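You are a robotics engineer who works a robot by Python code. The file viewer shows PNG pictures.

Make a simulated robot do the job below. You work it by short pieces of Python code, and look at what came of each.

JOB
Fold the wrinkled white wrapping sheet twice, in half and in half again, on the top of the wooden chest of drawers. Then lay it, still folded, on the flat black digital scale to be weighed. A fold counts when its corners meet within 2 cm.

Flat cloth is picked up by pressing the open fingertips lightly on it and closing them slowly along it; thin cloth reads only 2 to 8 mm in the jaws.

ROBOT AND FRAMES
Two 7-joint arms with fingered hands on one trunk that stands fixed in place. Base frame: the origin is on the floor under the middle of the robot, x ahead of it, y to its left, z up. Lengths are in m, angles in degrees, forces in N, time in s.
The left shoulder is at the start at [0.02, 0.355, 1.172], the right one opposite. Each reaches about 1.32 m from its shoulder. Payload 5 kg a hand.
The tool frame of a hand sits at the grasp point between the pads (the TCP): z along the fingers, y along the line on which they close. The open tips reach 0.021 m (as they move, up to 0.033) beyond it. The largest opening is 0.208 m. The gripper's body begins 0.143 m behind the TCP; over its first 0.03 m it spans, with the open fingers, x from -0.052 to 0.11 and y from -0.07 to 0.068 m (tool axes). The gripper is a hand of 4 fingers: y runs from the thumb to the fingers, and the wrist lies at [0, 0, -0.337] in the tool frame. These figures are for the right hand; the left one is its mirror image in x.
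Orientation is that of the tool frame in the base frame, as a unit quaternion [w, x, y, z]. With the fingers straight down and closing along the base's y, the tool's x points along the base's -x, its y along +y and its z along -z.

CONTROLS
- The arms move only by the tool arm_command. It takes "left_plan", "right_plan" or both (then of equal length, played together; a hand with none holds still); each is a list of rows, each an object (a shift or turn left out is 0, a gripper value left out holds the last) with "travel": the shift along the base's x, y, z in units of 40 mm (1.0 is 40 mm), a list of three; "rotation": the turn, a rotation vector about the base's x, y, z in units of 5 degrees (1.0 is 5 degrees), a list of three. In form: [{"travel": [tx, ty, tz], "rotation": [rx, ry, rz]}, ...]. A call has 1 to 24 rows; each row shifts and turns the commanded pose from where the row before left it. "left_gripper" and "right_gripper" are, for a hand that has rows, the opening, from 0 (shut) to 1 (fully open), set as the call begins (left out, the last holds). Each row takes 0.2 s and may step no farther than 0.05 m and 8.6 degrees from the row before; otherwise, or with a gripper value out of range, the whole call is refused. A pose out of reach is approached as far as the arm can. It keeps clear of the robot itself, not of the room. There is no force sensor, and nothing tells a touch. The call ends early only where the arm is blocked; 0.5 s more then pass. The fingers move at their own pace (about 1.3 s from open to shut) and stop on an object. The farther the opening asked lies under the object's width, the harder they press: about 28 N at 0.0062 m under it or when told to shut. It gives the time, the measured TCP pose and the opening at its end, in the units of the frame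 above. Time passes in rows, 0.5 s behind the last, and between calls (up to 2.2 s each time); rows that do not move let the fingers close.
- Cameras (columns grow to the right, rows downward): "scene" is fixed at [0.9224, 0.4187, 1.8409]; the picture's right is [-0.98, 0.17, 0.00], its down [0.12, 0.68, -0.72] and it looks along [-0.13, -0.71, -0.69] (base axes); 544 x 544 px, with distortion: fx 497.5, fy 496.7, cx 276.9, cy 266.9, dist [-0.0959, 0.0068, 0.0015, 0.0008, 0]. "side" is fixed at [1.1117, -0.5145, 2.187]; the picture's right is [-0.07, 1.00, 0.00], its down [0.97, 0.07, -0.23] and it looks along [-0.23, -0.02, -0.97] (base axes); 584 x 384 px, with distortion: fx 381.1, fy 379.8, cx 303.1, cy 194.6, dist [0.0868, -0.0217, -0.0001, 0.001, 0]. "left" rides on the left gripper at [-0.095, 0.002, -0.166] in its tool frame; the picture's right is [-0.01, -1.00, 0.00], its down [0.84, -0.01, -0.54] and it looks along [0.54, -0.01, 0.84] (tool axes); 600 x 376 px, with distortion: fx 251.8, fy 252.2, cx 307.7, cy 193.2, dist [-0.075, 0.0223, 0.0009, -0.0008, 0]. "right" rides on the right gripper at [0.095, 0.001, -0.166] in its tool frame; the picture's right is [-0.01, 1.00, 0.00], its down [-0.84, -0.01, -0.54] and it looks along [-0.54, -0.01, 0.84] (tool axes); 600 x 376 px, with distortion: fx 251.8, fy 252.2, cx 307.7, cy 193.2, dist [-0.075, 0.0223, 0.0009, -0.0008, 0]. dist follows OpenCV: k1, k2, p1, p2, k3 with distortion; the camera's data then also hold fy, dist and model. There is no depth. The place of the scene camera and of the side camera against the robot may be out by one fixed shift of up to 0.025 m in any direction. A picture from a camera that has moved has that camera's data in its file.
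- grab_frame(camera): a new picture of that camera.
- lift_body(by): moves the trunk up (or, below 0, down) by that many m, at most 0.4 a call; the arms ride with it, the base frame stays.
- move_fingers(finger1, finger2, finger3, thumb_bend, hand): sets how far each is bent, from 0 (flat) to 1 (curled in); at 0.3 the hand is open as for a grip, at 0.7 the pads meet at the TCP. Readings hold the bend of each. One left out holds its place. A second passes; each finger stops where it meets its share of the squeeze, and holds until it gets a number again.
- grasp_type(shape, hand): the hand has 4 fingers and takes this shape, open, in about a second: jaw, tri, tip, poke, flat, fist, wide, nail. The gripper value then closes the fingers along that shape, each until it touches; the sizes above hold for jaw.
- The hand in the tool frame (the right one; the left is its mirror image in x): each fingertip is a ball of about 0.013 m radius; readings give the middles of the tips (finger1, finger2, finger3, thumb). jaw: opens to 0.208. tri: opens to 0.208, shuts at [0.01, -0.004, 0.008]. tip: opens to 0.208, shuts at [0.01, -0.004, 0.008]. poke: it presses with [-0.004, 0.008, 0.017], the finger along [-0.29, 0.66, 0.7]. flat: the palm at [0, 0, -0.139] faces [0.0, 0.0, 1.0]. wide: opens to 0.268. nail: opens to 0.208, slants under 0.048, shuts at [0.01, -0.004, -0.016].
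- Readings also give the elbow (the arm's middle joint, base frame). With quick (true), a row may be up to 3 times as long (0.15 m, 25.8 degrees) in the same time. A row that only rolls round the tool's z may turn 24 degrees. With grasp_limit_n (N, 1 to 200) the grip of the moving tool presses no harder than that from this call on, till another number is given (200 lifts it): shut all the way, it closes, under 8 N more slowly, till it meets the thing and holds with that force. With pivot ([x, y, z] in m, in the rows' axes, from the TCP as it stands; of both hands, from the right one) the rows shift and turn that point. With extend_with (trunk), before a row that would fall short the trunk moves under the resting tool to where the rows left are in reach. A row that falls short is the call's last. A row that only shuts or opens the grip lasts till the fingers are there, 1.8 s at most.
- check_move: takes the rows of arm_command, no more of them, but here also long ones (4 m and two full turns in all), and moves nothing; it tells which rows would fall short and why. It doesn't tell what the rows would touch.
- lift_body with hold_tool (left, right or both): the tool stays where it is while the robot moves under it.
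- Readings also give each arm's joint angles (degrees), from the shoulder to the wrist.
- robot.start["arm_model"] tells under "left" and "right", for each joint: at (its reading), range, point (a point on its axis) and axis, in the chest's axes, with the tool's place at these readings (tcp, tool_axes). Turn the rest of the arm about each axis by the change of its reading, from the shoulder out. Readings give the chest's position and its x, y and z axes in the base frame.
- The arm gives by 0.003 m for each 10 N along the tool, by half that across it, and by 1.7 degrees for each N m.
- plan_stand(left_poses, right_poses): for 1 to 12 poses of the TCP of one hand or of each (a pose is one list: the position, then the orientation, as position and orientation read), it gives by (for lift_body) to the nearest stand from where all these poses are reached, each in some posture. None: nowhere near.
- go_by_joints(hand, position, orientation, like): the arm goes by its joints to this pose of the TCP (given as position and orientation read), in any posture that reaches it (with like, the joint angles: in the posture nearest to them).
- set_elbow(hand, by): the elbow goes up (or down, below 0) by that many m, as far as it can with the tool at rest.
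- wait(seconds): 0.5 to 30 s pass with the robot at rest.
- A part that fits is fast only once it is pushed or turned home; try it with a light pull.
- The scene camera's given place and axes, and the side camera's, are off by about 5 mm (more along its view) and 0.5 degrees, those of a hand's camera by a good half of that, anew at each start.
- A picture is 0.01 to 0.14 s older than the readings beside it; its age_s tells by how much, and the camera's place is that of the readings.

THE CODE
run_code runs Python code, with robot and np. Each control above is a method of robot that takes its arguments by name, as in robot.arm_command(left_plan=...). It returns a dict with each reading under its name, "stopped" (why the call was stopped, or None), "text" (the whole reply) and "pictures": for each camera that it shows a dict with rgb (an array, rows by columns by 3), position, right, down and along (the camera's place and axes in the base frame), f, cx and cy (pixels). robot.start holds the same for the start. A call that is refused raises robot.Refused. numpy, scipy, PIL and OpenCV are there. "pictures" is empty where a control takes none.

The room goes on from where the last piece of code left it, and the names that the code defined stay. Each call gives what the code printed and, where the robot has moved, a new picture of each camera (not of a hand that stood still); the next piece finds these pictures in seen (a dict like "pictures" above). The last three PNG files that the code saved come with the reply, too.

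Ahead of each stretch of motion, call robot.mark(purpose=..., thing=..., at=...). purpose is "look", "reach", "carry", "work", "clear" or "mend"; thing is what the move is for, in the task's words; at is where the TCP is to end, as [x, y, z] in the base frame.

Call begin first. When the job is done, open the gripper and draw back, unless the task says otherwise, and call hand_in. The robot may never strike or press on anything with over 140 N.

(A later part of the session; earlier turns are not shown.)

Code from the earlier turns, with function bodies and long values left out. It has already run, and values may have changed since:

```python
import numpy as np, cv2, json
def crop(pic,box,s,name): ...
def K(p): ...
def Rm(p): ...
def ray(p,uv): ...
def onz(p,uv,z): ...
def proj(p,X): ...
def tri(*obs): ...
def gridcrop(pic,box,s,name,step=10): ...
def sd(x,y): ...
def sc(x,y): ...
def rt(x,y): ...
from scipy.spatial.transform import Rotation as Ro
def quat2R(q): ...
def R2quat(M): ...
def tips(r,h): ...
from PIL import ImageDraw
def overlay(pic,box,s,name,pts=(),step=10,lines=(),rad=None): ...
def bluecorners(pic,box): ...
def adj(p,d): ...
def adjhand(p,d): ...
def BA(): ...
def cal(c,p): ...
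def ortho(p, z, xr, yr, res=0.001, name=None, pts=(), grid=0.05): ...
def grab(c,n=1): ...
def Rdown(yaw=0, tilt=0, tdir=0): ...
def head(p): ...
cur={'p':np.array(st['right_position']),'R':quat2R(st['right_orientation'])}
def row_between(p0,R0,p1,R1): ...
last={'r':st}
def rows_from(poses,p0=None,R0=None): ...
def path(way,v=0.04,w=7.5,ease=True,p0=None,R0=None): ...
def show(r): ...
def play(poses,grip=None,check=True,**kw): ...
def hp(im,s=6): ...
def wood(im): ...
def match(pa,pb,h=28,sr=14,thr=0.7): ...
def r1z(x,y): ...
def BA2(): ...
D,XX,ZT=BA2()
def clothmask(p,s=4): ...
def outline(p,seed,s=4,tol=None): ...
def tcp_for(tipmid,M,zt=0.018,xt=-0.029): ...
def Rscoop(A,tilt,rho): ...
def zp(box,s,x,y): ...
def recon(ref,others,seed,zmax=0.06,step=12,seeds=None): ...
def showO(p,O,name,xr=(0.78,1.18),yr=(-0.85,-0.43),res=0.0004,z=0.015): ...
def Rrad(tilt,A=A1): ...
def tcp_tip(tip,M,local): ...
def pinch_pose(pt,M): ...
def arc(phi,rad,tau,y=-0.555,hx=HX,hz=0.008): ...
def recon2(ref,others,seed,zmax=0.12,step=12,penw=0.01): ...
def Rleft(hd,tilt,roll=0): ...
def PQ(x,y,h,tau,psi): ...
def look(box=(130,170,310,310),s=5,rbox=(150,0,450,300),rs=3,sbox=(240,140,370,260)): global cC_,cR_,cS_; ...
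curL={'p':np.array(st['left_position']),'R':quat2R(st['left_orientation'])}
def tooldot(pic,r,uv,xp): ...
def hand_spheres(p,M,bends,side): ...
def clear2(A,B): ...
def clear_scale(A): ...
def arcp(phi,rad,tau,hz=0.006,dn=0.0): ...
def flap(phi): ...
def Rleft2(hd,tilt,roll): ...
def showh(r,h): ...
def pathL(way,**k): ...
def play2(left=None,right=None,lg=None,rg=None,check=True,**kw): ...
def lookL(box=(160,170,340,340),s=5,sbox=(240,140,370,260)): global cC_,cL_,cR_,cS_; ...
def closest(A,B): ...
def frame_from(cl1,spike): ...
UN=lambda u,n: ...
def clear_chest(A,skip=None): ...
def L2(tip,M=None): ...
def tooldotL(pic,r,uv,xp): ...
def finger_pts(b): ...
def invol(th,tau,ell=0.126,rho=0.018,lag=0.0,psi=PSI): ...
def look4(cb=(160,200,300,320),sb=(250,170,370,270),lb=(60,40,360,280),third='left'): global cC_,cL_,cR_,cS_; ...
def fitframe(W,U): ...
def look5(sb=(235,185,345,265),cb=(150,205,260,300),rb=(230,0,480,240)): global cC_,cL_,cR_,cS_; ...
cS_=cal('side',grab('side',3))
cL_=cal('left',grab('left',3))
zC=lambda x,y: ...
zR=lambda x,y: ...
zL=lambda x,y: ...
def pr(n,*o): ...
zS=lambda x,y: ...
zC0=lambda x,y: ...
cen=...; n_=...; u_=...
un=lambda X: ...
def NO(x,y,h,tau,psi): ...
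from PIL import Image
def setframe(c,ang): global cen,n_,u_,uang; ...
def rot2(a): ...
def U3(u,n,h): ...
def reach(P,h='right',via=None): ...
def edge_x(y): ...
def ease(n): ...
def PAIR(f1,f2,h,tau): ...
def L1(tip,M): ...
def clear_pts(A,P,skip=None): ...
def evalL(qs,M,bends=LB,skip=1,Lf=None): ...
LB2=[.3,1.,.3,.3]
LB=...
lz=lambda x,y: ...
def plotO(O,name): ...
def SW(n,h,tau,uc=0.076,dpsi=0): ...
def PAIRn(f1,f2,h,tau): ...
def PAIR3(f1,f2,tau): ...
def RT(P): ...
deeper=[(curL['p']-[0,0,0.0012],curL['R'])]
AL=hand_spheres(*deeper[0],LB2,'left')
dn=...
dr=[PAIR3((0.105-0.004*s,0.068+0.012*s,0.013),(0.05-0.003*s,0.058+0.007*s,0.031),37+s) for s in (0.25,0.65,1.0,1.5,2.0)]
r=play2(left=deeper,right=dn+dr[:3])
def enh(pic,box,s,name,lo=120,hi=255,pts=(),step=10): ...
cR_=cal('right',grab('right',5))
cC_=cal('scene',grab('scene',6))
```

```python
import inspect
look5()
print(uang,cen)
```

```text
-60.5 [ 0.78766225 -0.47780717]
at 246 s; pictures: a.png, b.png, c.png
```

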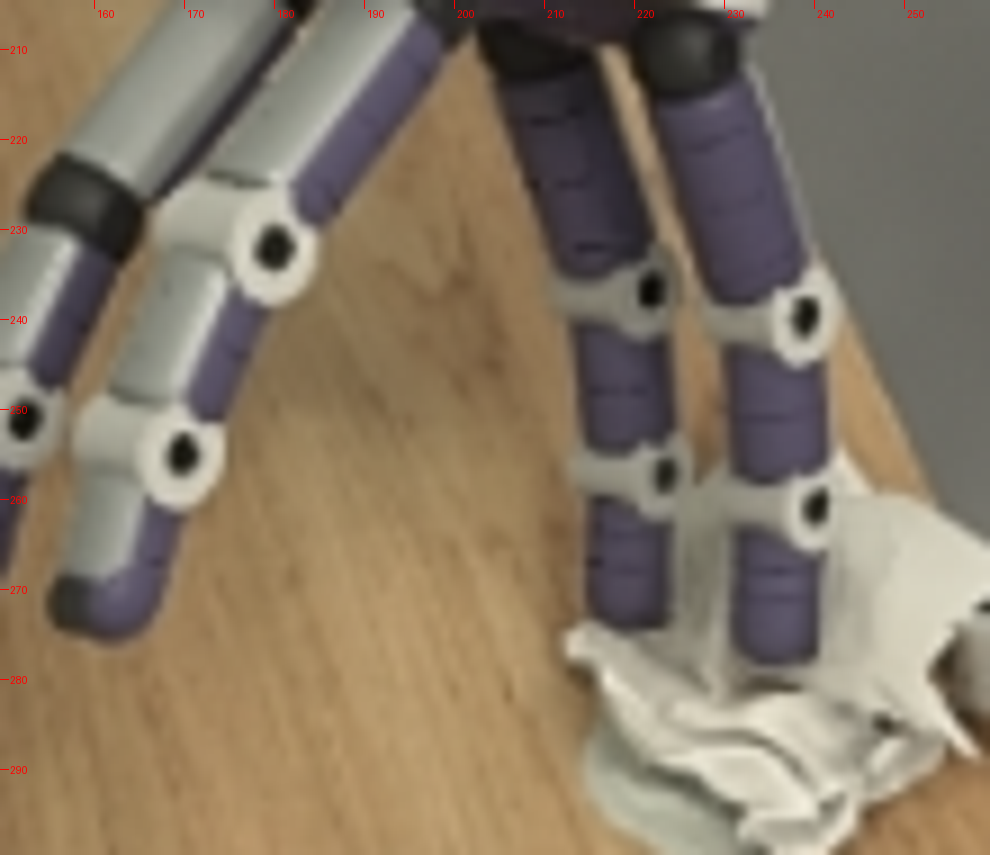

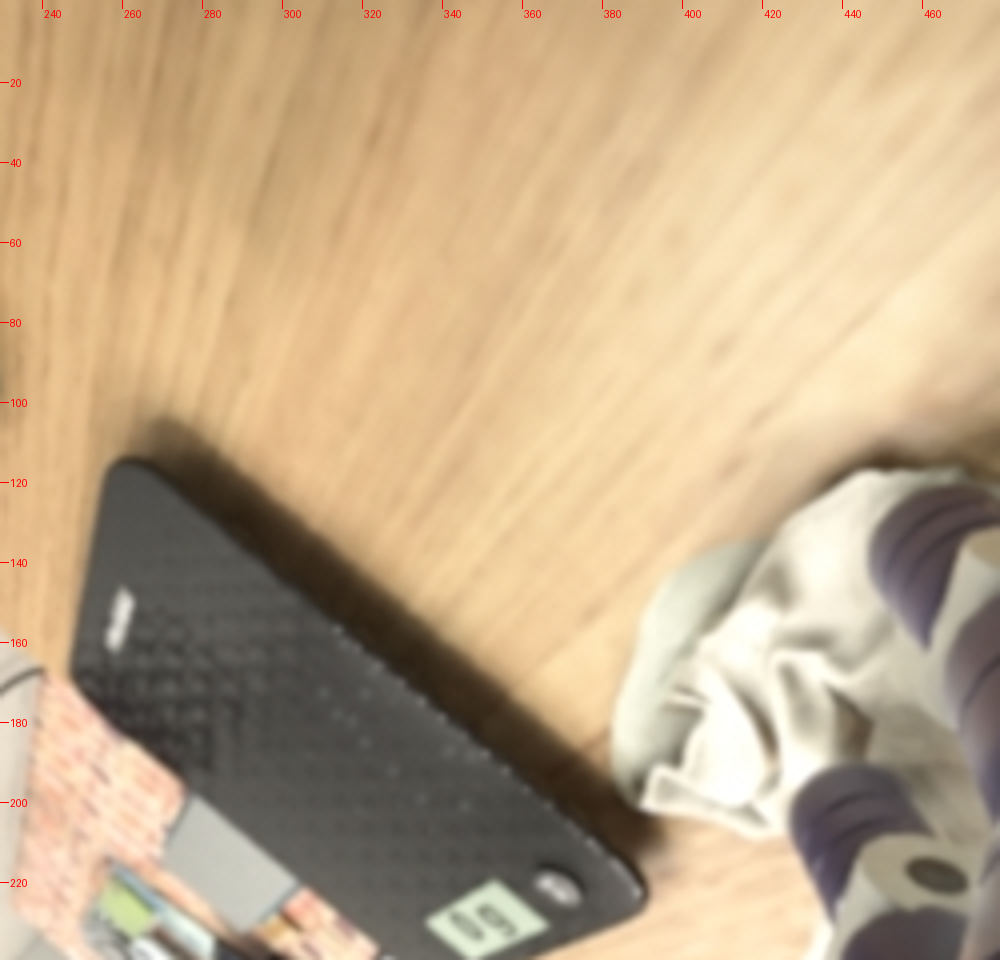

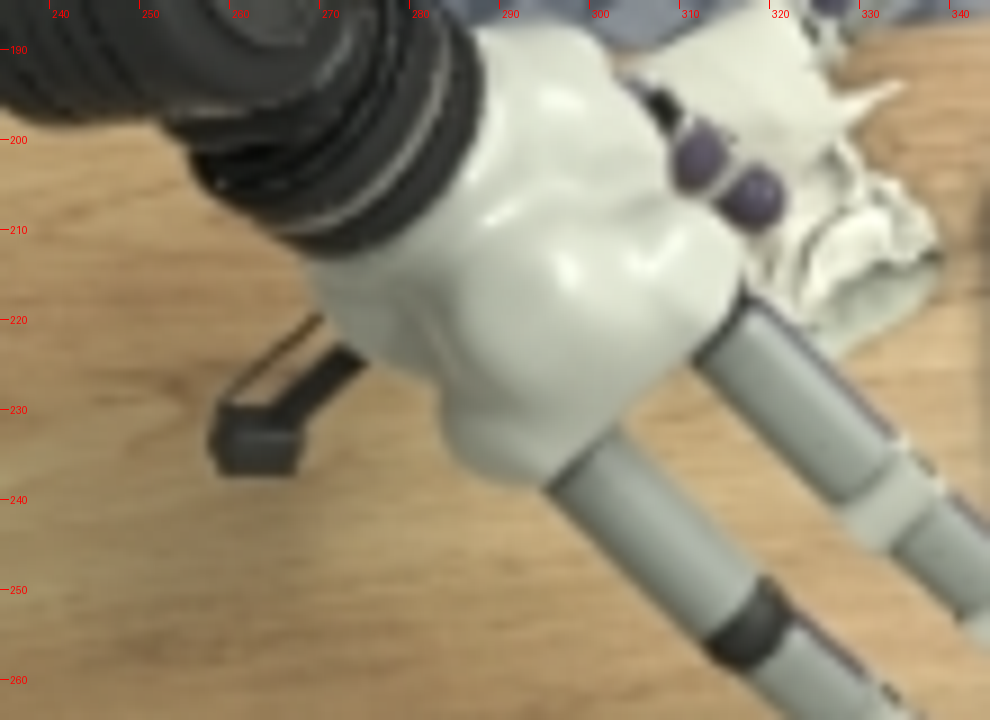

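```python
overlay(cR_,(360,80,600,330),4,'a.png',(),20)
overlay(cL_,(0,0,600,376),2,'b.png',(),50)
overlay(cC_,(190,220,300,320),9,'c.png',(),10)
print(tips(last['r'],'right').round(4), tips(last['r'],'left').round(4))
print([un(t) for t in tips(last['r'],'right')],[un(t) for t in tips(last['r'],'left')])
```

```text
[[ 0.9046 -0.5284  0.9661]
 [ 0.8675 -0.4888  0.985 ]
 [ 1.03   -0.3885  1.1186]
 [ 1.0695 -0.4288  1.1017]] [[ 0.8512 -0.5472  0.9615]
 [ 0.6777 -0.5046  0.9284]
 [ 0.6207 -0.6025  0.9148]
 [ 0.6184 -0.615   0.9721]]
[(0.102, 0.077), (0.049, 0.064), (0.042, 0.255), (0.096, 0.269)] [(0.092, 0.021), (-0.031, -0.109), (0.026, -0.207), (0.036, -0.215)]
at 246 s; pictures: a.png, b.png, c.png
```

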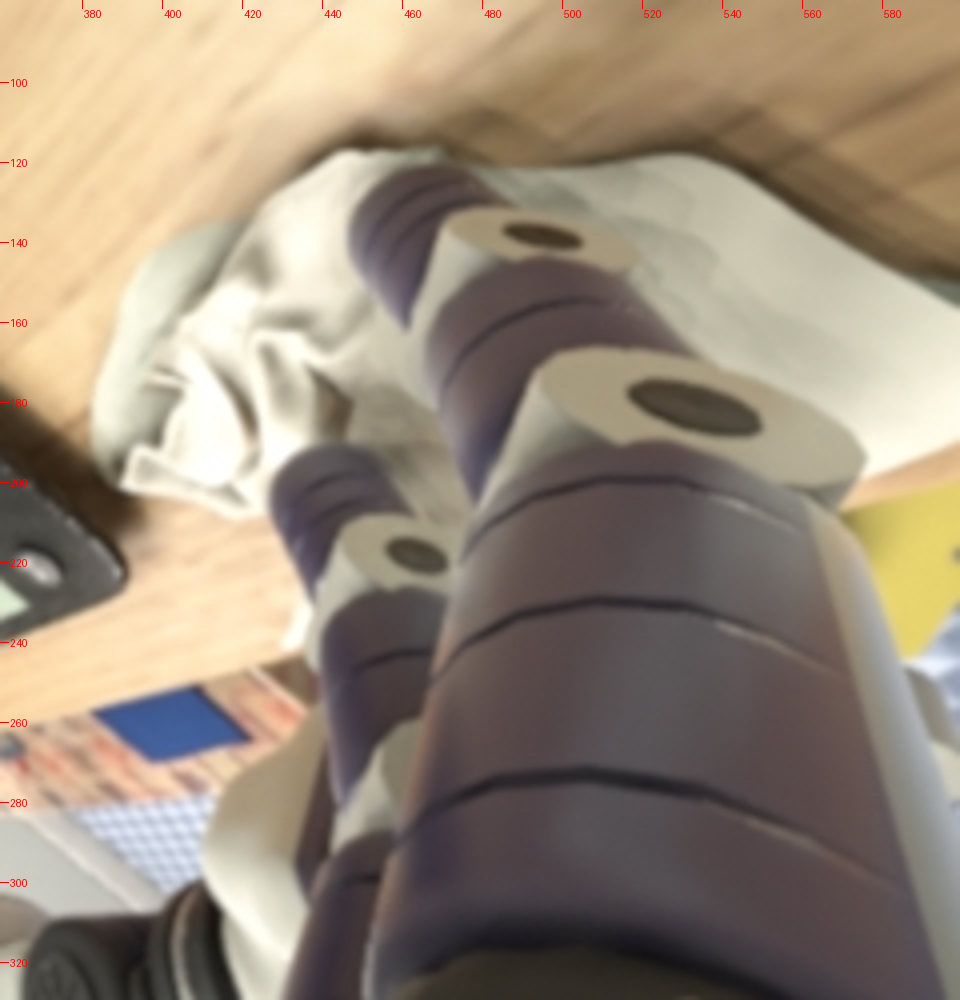

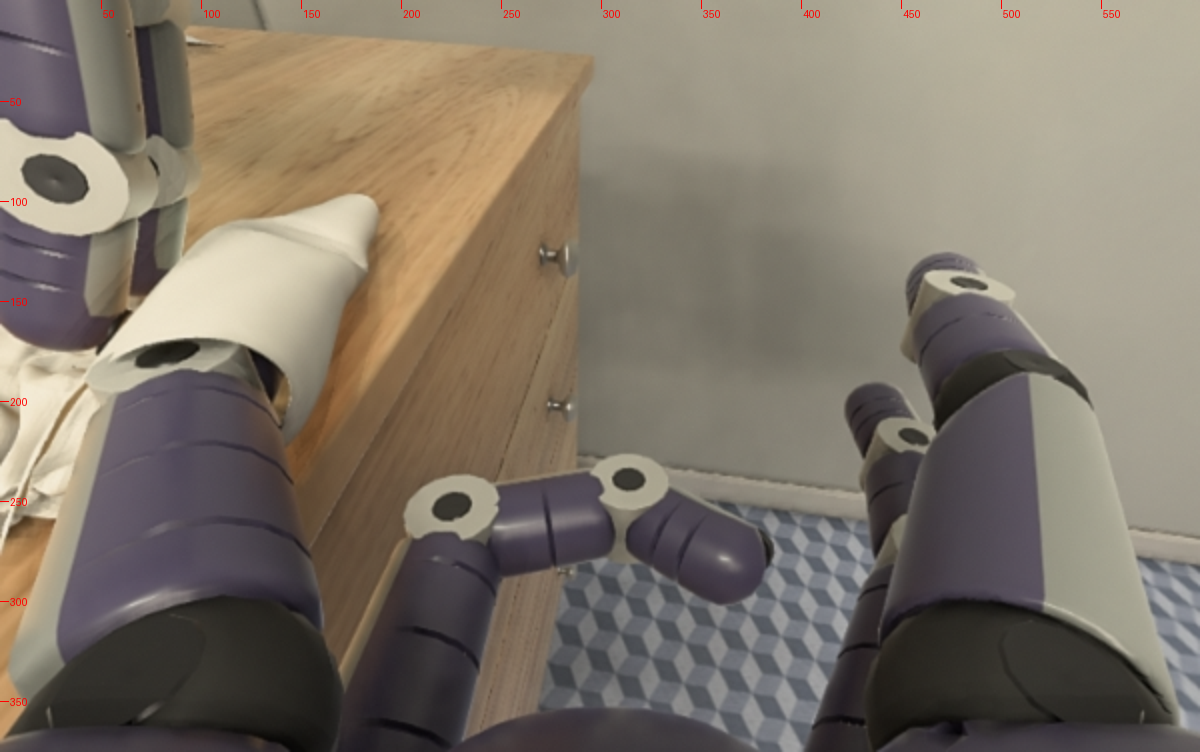

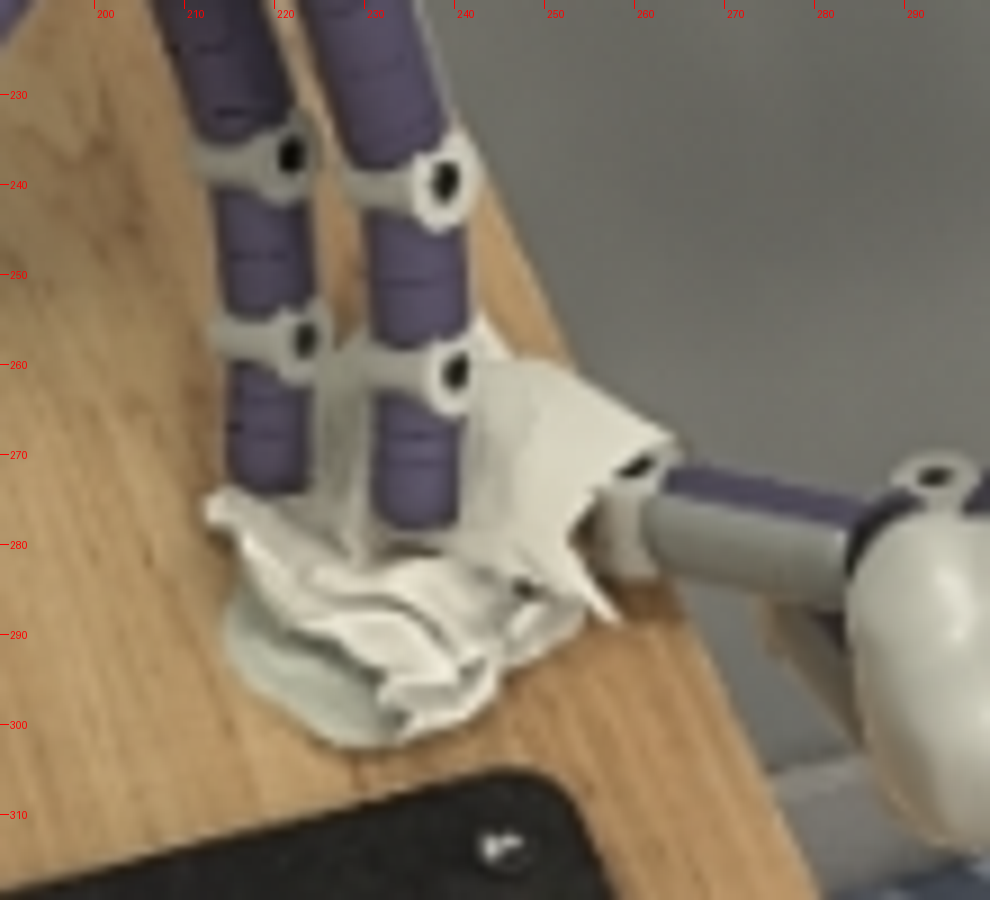

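```python
cR_=cal('right',grab('right',6)); cC_=cal('scene',grab('scene',8)); cL_=cal('left',grab('left',4))
enh(cR_,(410,100,540,200),8,'a.png',110,255,(),10)
enh(cC_,(205,255,265,305),16,'b.png',110,255,(),5)
enh(cL_,(0,120,110,290),6,'c.png',90,255,(),10)
for p,M in dr:
    print(un(p+M@np.array([.029,.117,.008])), round((p+M@np.array([.029,.117,.008]))[2]-ZT,4))
```

```text
(0.104, 0.071) 0.013
(0.102, 0.076) 0.013
(0.101, 0.08) 0.013
(0.099, 0.086) 0.013
(0.097, 0.092) 0.013
at 246 s; pictures: a.png, b.png, c.png
```

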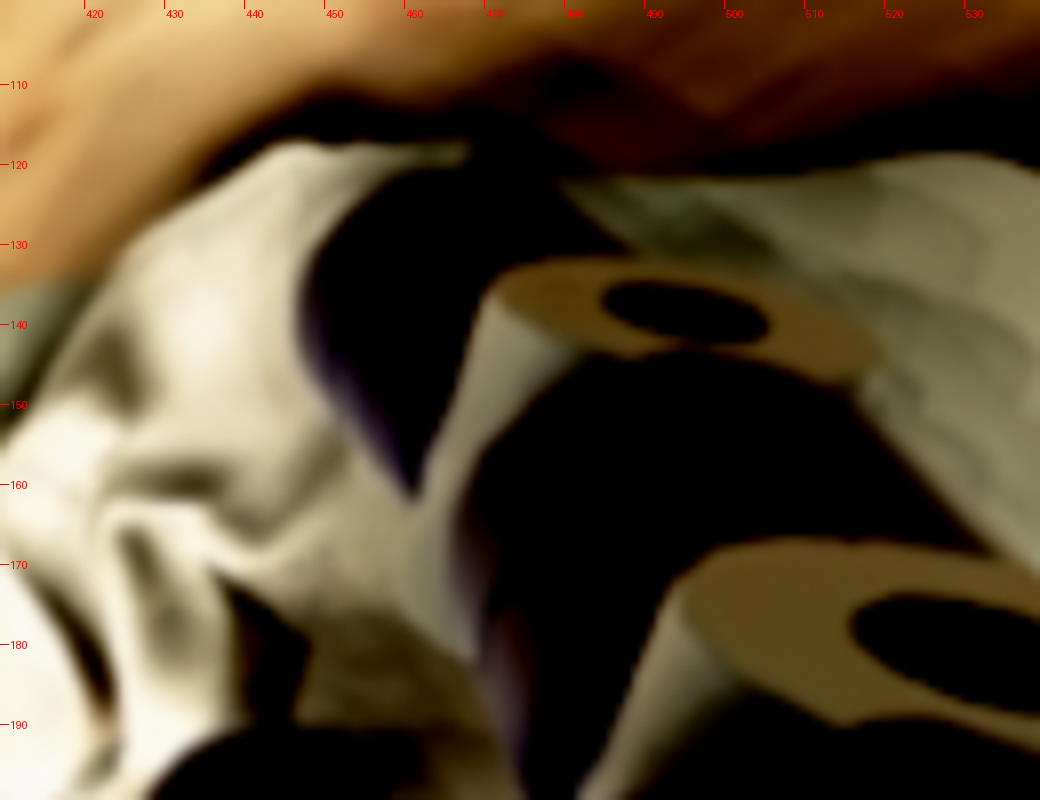

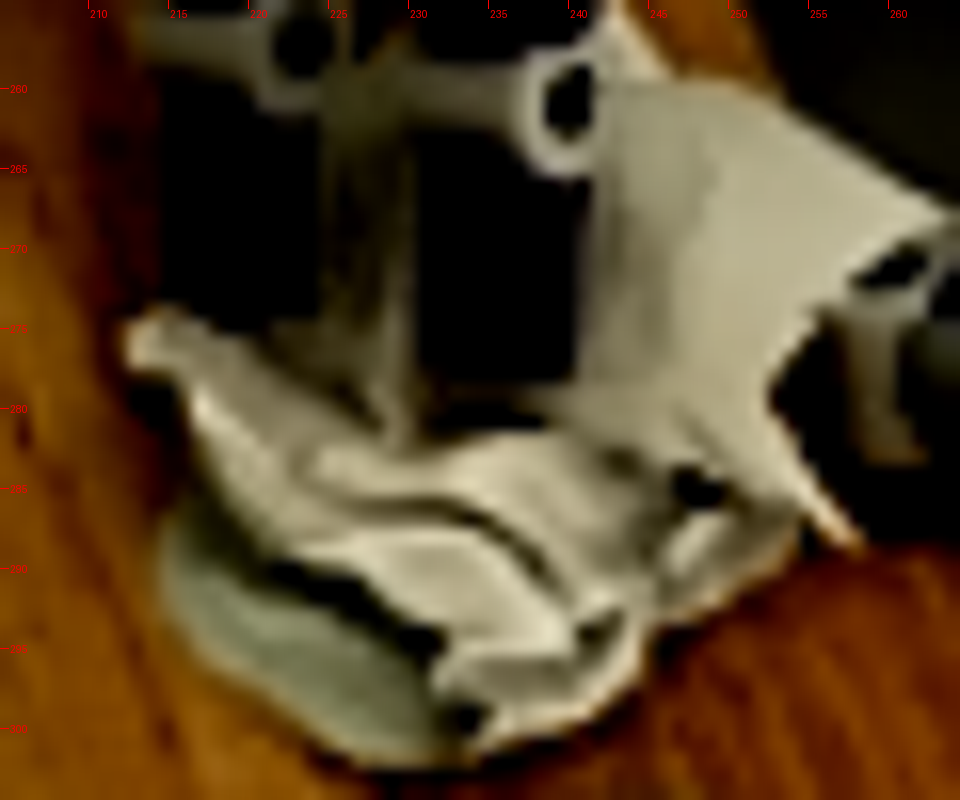

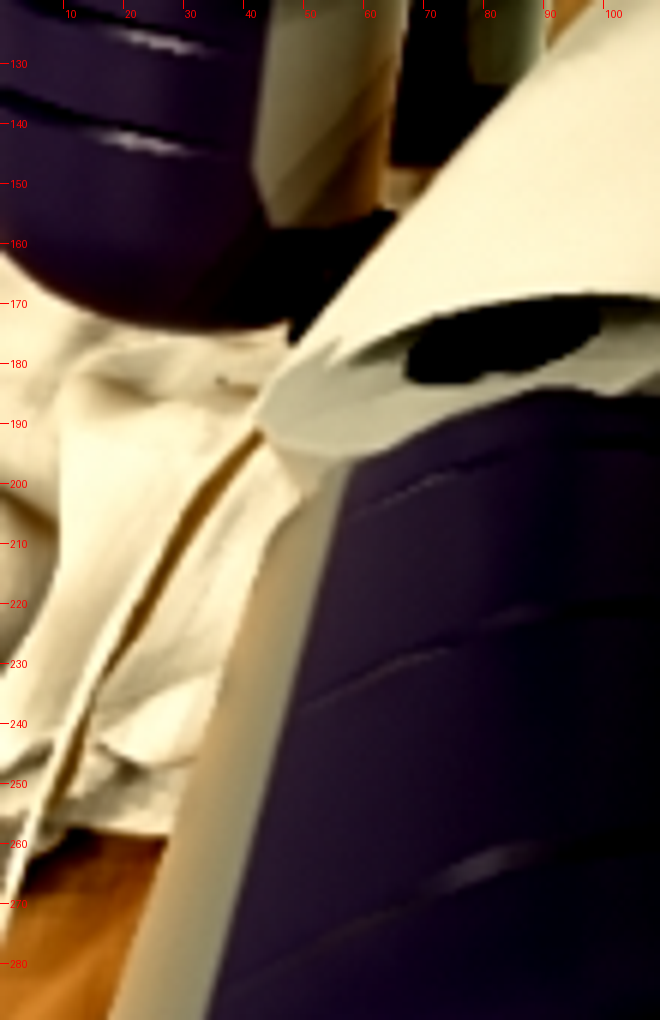

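```python
K1a=pr('K1a',(cR_,(444,117.5)),(cC_,(212.5,276.5))); print(un(K1a))
A=hand_spheres(curL['p'],curL['R'],LB,'left')
print('now clear',clear_chest(A,0).round(4))
for q in A[0][A[2]==0]: print(un(q),round(q[2]-ZT,3),end='; ')
print()
def dchest(A):
    q=A[0]; edge=0.7512+(-0.202-q[:,1])*0.1653
    return np.sqrt(np.maximum((edge-q[:,0])*.9866,0)**2+np.maximum(q[:,2]-ZT,0)**2)-A[1]-np.where((edge<q[:,0])&(q[:,2]<ZT),np.minimum(q[:,0]-edge,ZT-q[:,2]),0)
for hd in (-74,-70,-66):
  for tilt in (77,73):
    for roll in (-3,-10,5):
        M=Rleft2(hd,tilt,roll); P=L1(U3(0.08,0.038,0.009),M); A=hand_spheres(*P,LB,'left'); d=dchest(A)
        J2=A[0][A[2]==0][10]
        print(hd,tilt,roll,P[0].round(3),'clr',[round(d[A[2]==i].min()*1000) for i in range(7)],'J2',un(J2),round(J2[2]-ZT,3))
```

```text
K1a [ 0.924 -0.522  0.954] h 3 [[-0.2, -0.2], [0.1, -0.0]]
(0.106, 0.097)
now clear 0.024
(0.09, 0.02) 0.009; (0.082, 0.021) 0.011; (0.075, 0.023) 0.013; (0.067, 0.024) 0.015; (0.059, 0.025) 0.017; (0.051, 0.025) 0.019; (0.042, 0.024) 0.021; (0.033, 0.023) 0.023; (0.025, 0.023) 0.025; (0.016, 0.022) 0.027; (0.007, 0.021) 0.029; (-0.004, 0.015) 0.032; (-0.016, 0.008) 0.034; (-0.027, 0.002) 0.037; (-0.039, -0.005) 0.04; (-0.05, -0.011) 0.042; 
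-74 77 -3 [ 0.743 -0.549  0.94 ] clr [-4, 10, 120, 124, 13, 45, 107] J2 (-0.003, 0.039) 0.029
-74 77 -10 [ 0.742 -0.553  0.954] clr [-4, 16, 124, 129, 19, 53, 114] J2 (-0.002, 0.039) 0.031
-74 77 5 [ 0.746 -0.544  0.924] clr [-4, 2, 112, 118, 6, 37, 99] J2 (-0.003, 0.04) 0.026
-74 73 -3 [ 0.742 -0.548  0.941] clr [-4, 10, 120, 127, 14, 52, 116] J2 (-0.001, 0.039) 0.034
-74 73 -10 [ 0.742 -0.552  0.955] clr [-4, 16, 125, 133, 22, 61, 123] J2 (-0.0, 0.039) 0.036
-74 73 5 [ 0.745 -0.542  0.925] clr [-4, 2, 112, 119, 6, 42, 107] J2 (-0.002, 0.039) 0.032
-70 77 -3 [ 0.744 -0.557  0.94 ] clr [-4, 14, 128, 130, 25, 59, 114] J2 (-0.003, 0.034) 0.029
-70 77 -10 [ 0.744 -0.561  0.954] clr [-4, 20, 132, 135, 30, 66, 120] J2 (-0.002, 0.034) 0.031
-70 77 5 [ 0.747 -0.552  0.924] clr [-4, 7, 120, 125, 17, 51, 108] J2 (-0.003, 0.034) 0.026
-70 73 -3 [ 0.744 -0.556  0.941] clr [-4, 15, 128, 133, 25, 65, 122] J2 (-0.001, 0.033) 0.034
-70 73 -10 [ 0.744 -0.56   0.955] clr [-4, 20, 133, 138, 32, 73, 129] J2 (-0.0, 0.033) 0.036
-70 73 5 [ 0.746 -0.55   0.925] clr [-4, 7, 121, 127, 17, 55, 115] J2 (-0.002, 0.033) 0.032
-66 77 -3 [ 0.747 -0.565  0.94 ] clr [-4, 19, 134, 136, 35, 72, 122] J2 (-0.002, 0.028) 0.029
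-66 77 -10 [ 0.746 -0.569  0.954] clr [-4, 24, 138, 140, 41, 78, 127] J2 (-0.001, 0.028) 0.031
-66 77 5 [ 0.749 -0.56   0.924] clr [-4, 11, 128, 131, 28, 65, 116] J2 (-0.003, 0.028) 0.026
-66 73 -3 [ 0.746 -0.564  0.941] clr [-4, 19, 135, 138, 36, 77, 129] J2 (-0.0, 0.028) 0.034
-66 73 -10 [ 0.746 -0.568  0.955] clr [-4, 24, 139, 143, 42, 84, 134] J2 (0.0, 0.028) 0.036
-66 73 5 [ 0.748 -0.558  0.925] clr [-4, 12, 128, 133, 28, 68, 122] J2 (-0.001, 0.028) 0.032
at 246 s; pictures: none, as the robot has not moved
```

```python
def orthoS(p,h,ur=(-0.04,0.15),nr=(-0.04,0.17),res=0.0004,lo=90,hi=255):
    us=np.arange(ur[0],ur[1],res); ns=np.arange(nr[1],nr[0],-res)
    Uu,Nn=np.meshgrid(us,ns); W=cen+Uu.reshape(-1,1)*u_+Nn.reshape(-1,1)*n_
    W=np.c_[W,np.full(len(W),ZT+h)]
    uv=proj(p,W).astype(np.float32)
    rgb=np.clip((np.asarray(p['rgb']).astype(float)-lo)*255/(hi-lo),0,255).astype(np.uint8)
    im=Image.fromarray(cv2.remap(rgb,uv[:,0].reshape(Uu.shape),uv[:,1].reshape(Uu.shape),cv2.INTER_CUBIC)); d=ImageDraw.Draw(im)
    for u in np.arange(np.ceil(ur[0]/.02)*.02,ur[1],.02):
        d.text(((u-ur[0])/res-10,2),'%.2f'%u,fill='red')
        for n in np.arange(np.ceil(nr[0]/.02)*.02,nr[1],.02):
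            a,b=(u-ur[0])/res,(nr[1]-n)/res; d.line([a-2,b,a+2,b],fill='blue'); d.line([a,b-2,a,b+2],fill='blue')
    for n in np.arange(np.ceil(nr[0]/.02)*.02,nr[1],.02): d.text((2,(nr[1]-n)/res-5),'%.2f'%n,fill='red')
    return im
def three(h=0.01,name='a.png',**k):
    ims=[orthoS(c,h,**k) for c in (cR_,cC_,cS_)]
    W=Image.new('RGB',(sum(i.width for i in ims),ims[0].height)); x=0
    for i in ims: W.paste(i,(x,0)); x+=i.width
    W.save(name)
cS_=cal('side',grab('side',6))
three(0.01)
```

```text
at 246 s; pictures: a.png
```

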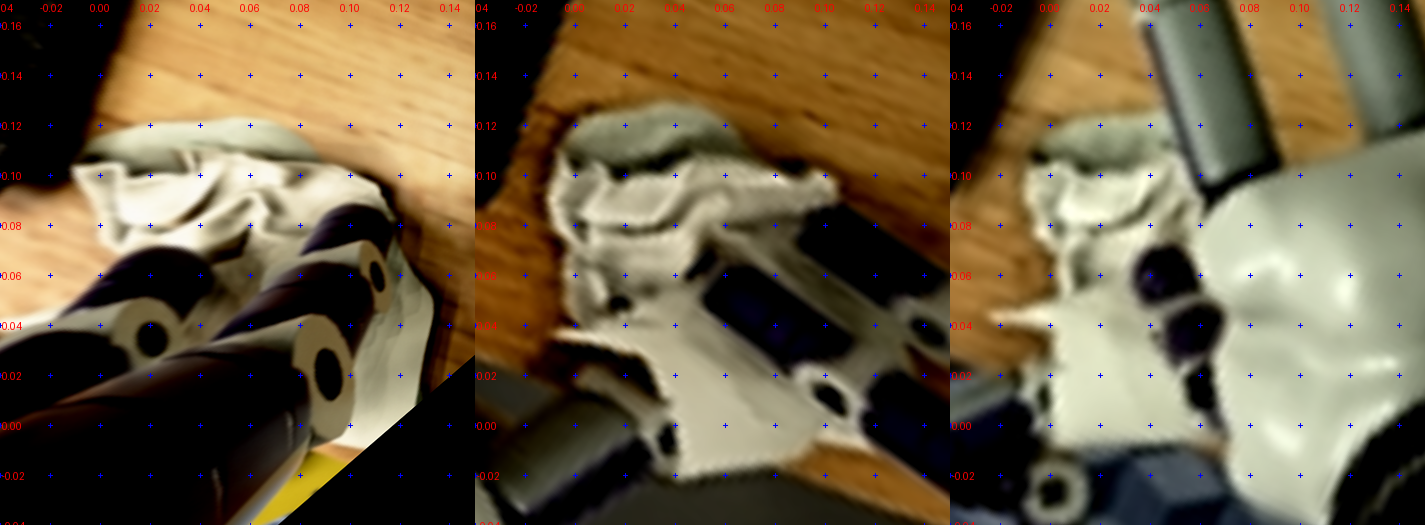

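```python
Pa=PAIR3((0.101,0.081,0.028),(0.047,0.066,0.044),38)
Pb=PAIR3((0.078,0.101,0.036),(0.022,0.087,0.042),35)
Pc=PAIR3((0.072,0.104,0.026),(0.016,0.09,0.028),34)
Pd=PAIR3((0.072,0.104,0.0135),(0.016,0.09,0.0148),34)
way=path([Pa,Pb,Pc,Pd],v=0.02,w=5)
AL=hand_spheres(curL['p'],curL['R'],LB,'left')
for P in way:
    A=hand_spheres(*P,[.3]*4,'right'); print(P[0].round(3),round(clear2(A,AL),3),round(clear_scale(A),3))
print(robot.check_move(right_plan=rows_from(way,cur['p'],cur['R']))['text'][:300])
```

```text
[ 0.965 -0.461  1.059] 0.018 0.081
[ 0.965 -0.452  1.063] 0.023 0.076
[ 0.965 -0.432  1.063] 0.031 0.06
[ 0.965 -0.414  1.062] 0.036 0.048
[ 0.962 -0.406  1.047] 0.028 0.04
[ 0.962 -0.406  1.037] 0.025 0.04
every row is in reach
right fingertips at the last pose, as now bent (base frame): [[0.913, -0.489, 0.964], [0.874, -0.447, 0.966], [1.016, -0.315, 1.096], [1.057, -0.358, 1.095]]
at 246 s; pictures: scene, side
```

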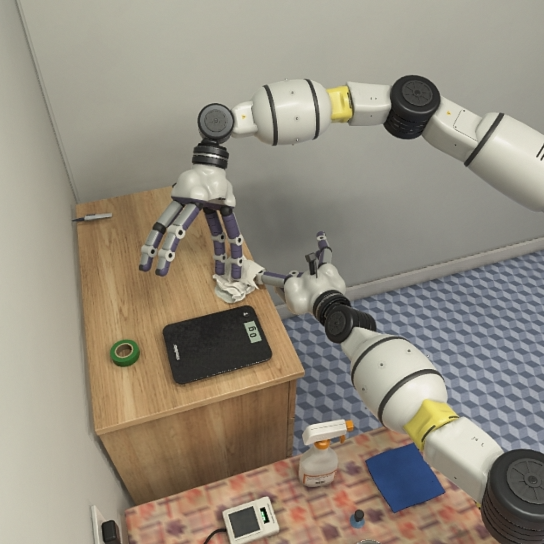

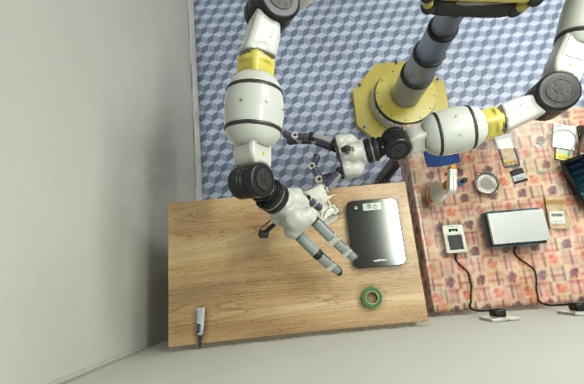

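```python
robot.mark(purpose='work',thing='white wrapping sheet',at=Pd[0].tolist())
r=play2(right=way)
look5()
three(0.01,'a.png'); enh(cR_,(380,60,600,280),4,'b.png',100,255,(),20); enh(cC_,(200,245,275,310),13,'c.png',100,255,(),5)
```

```text
right t 247.3 stopped None p [0.963, -0.4063, 1.0375] err mm [ 1.1 -0.6  0.1] rot err [-0.1  0.4  0.3] gap 0.2077
  joints [-55.4, 141.7, 43.4, 70.1, -36.6, 50.6, -34.6] elbow [0.3805, -0.6521, 1.386] bend [0.3, 0.3, 0.3, 0.3]
  tips [[0.9153, -0.4894, 0.9659], [0.8755, -0.4471, 0.9664], [1.0182, -0.3158, 1.0954], [1.0588, -0.3585, 1.0951]]
at 247 s; pictures: scene, right, side, a.png, b.png, c.png
```

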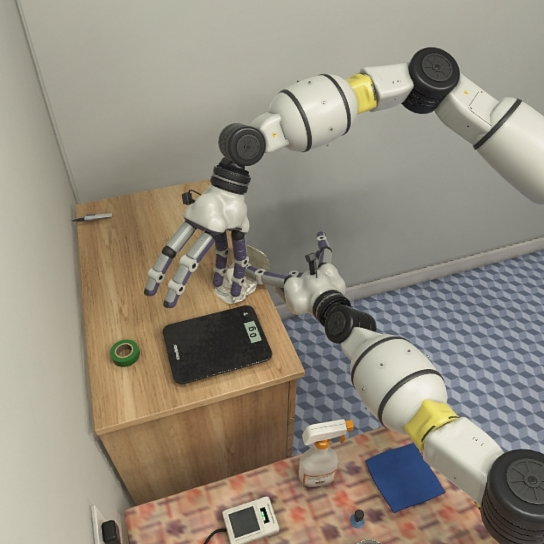

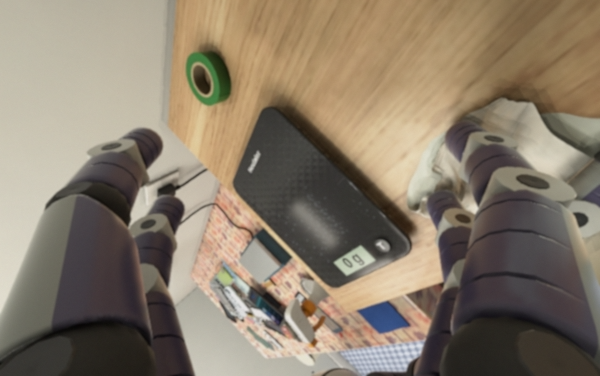

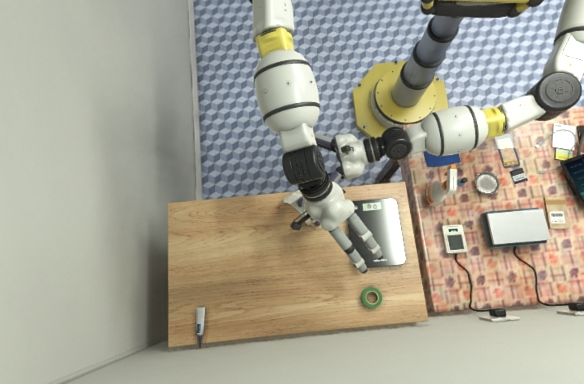

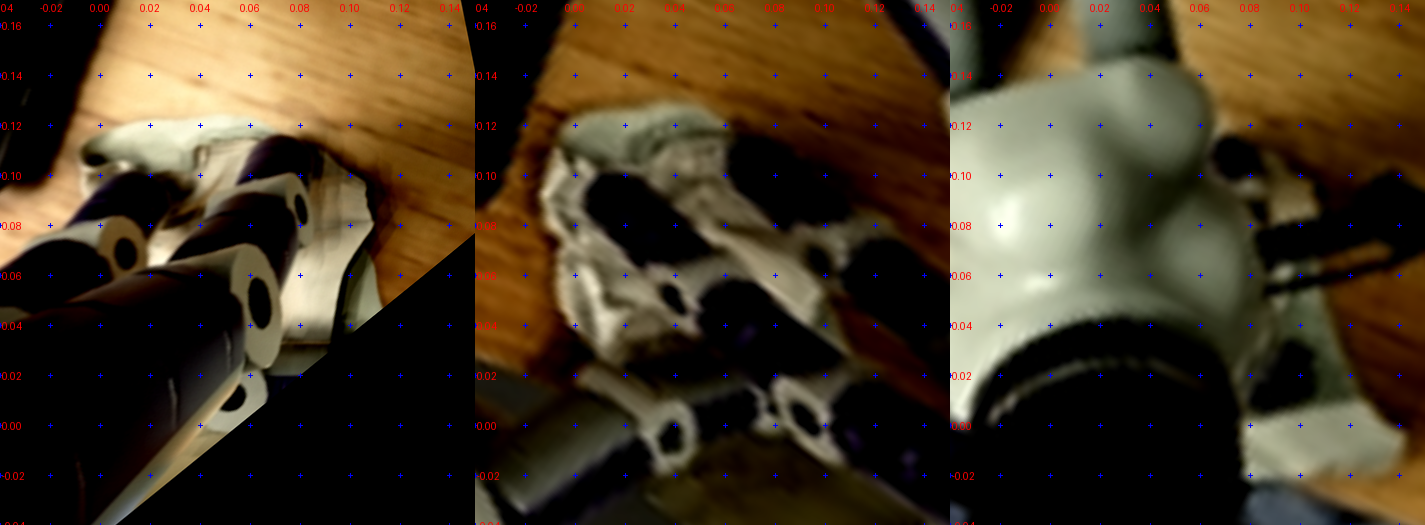

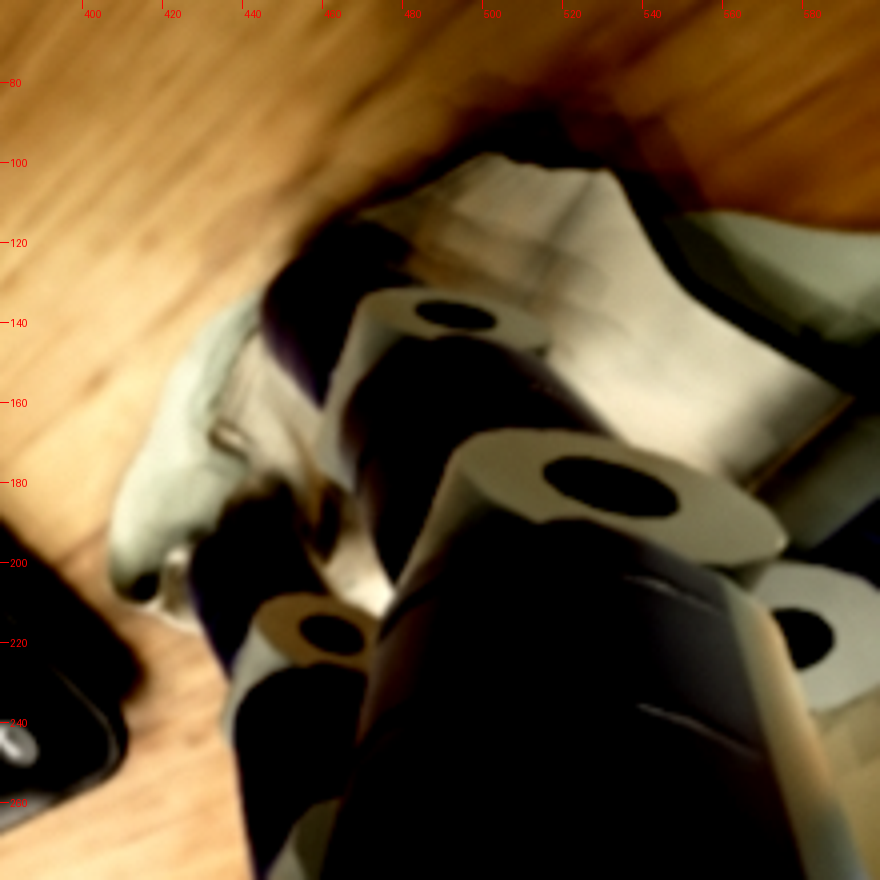

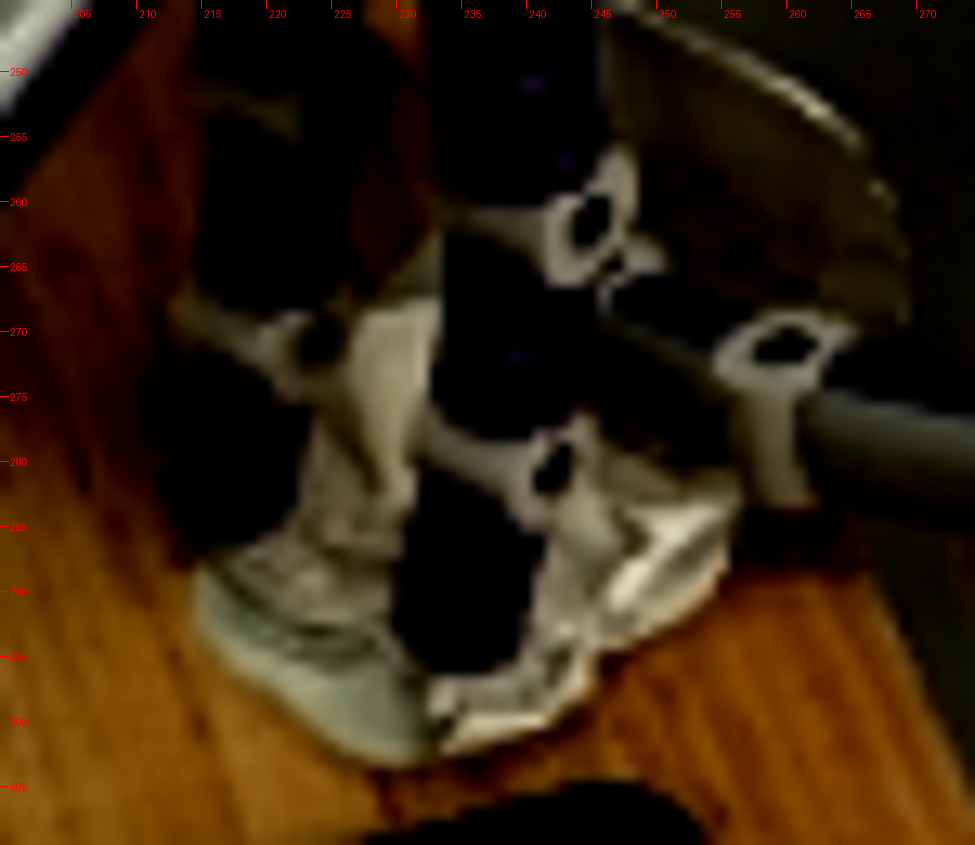

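```python
overlay(cC_,(205,225,295,310),11,'a.png',(),10); overlay(cL_,(0,0,300,376),3,'b.png',(),25); overlay(cS_,(270,175,340,235),14,'c.png',(),10)
```

```text
at 247 s; pictures: a.png, b.png, c.png
```

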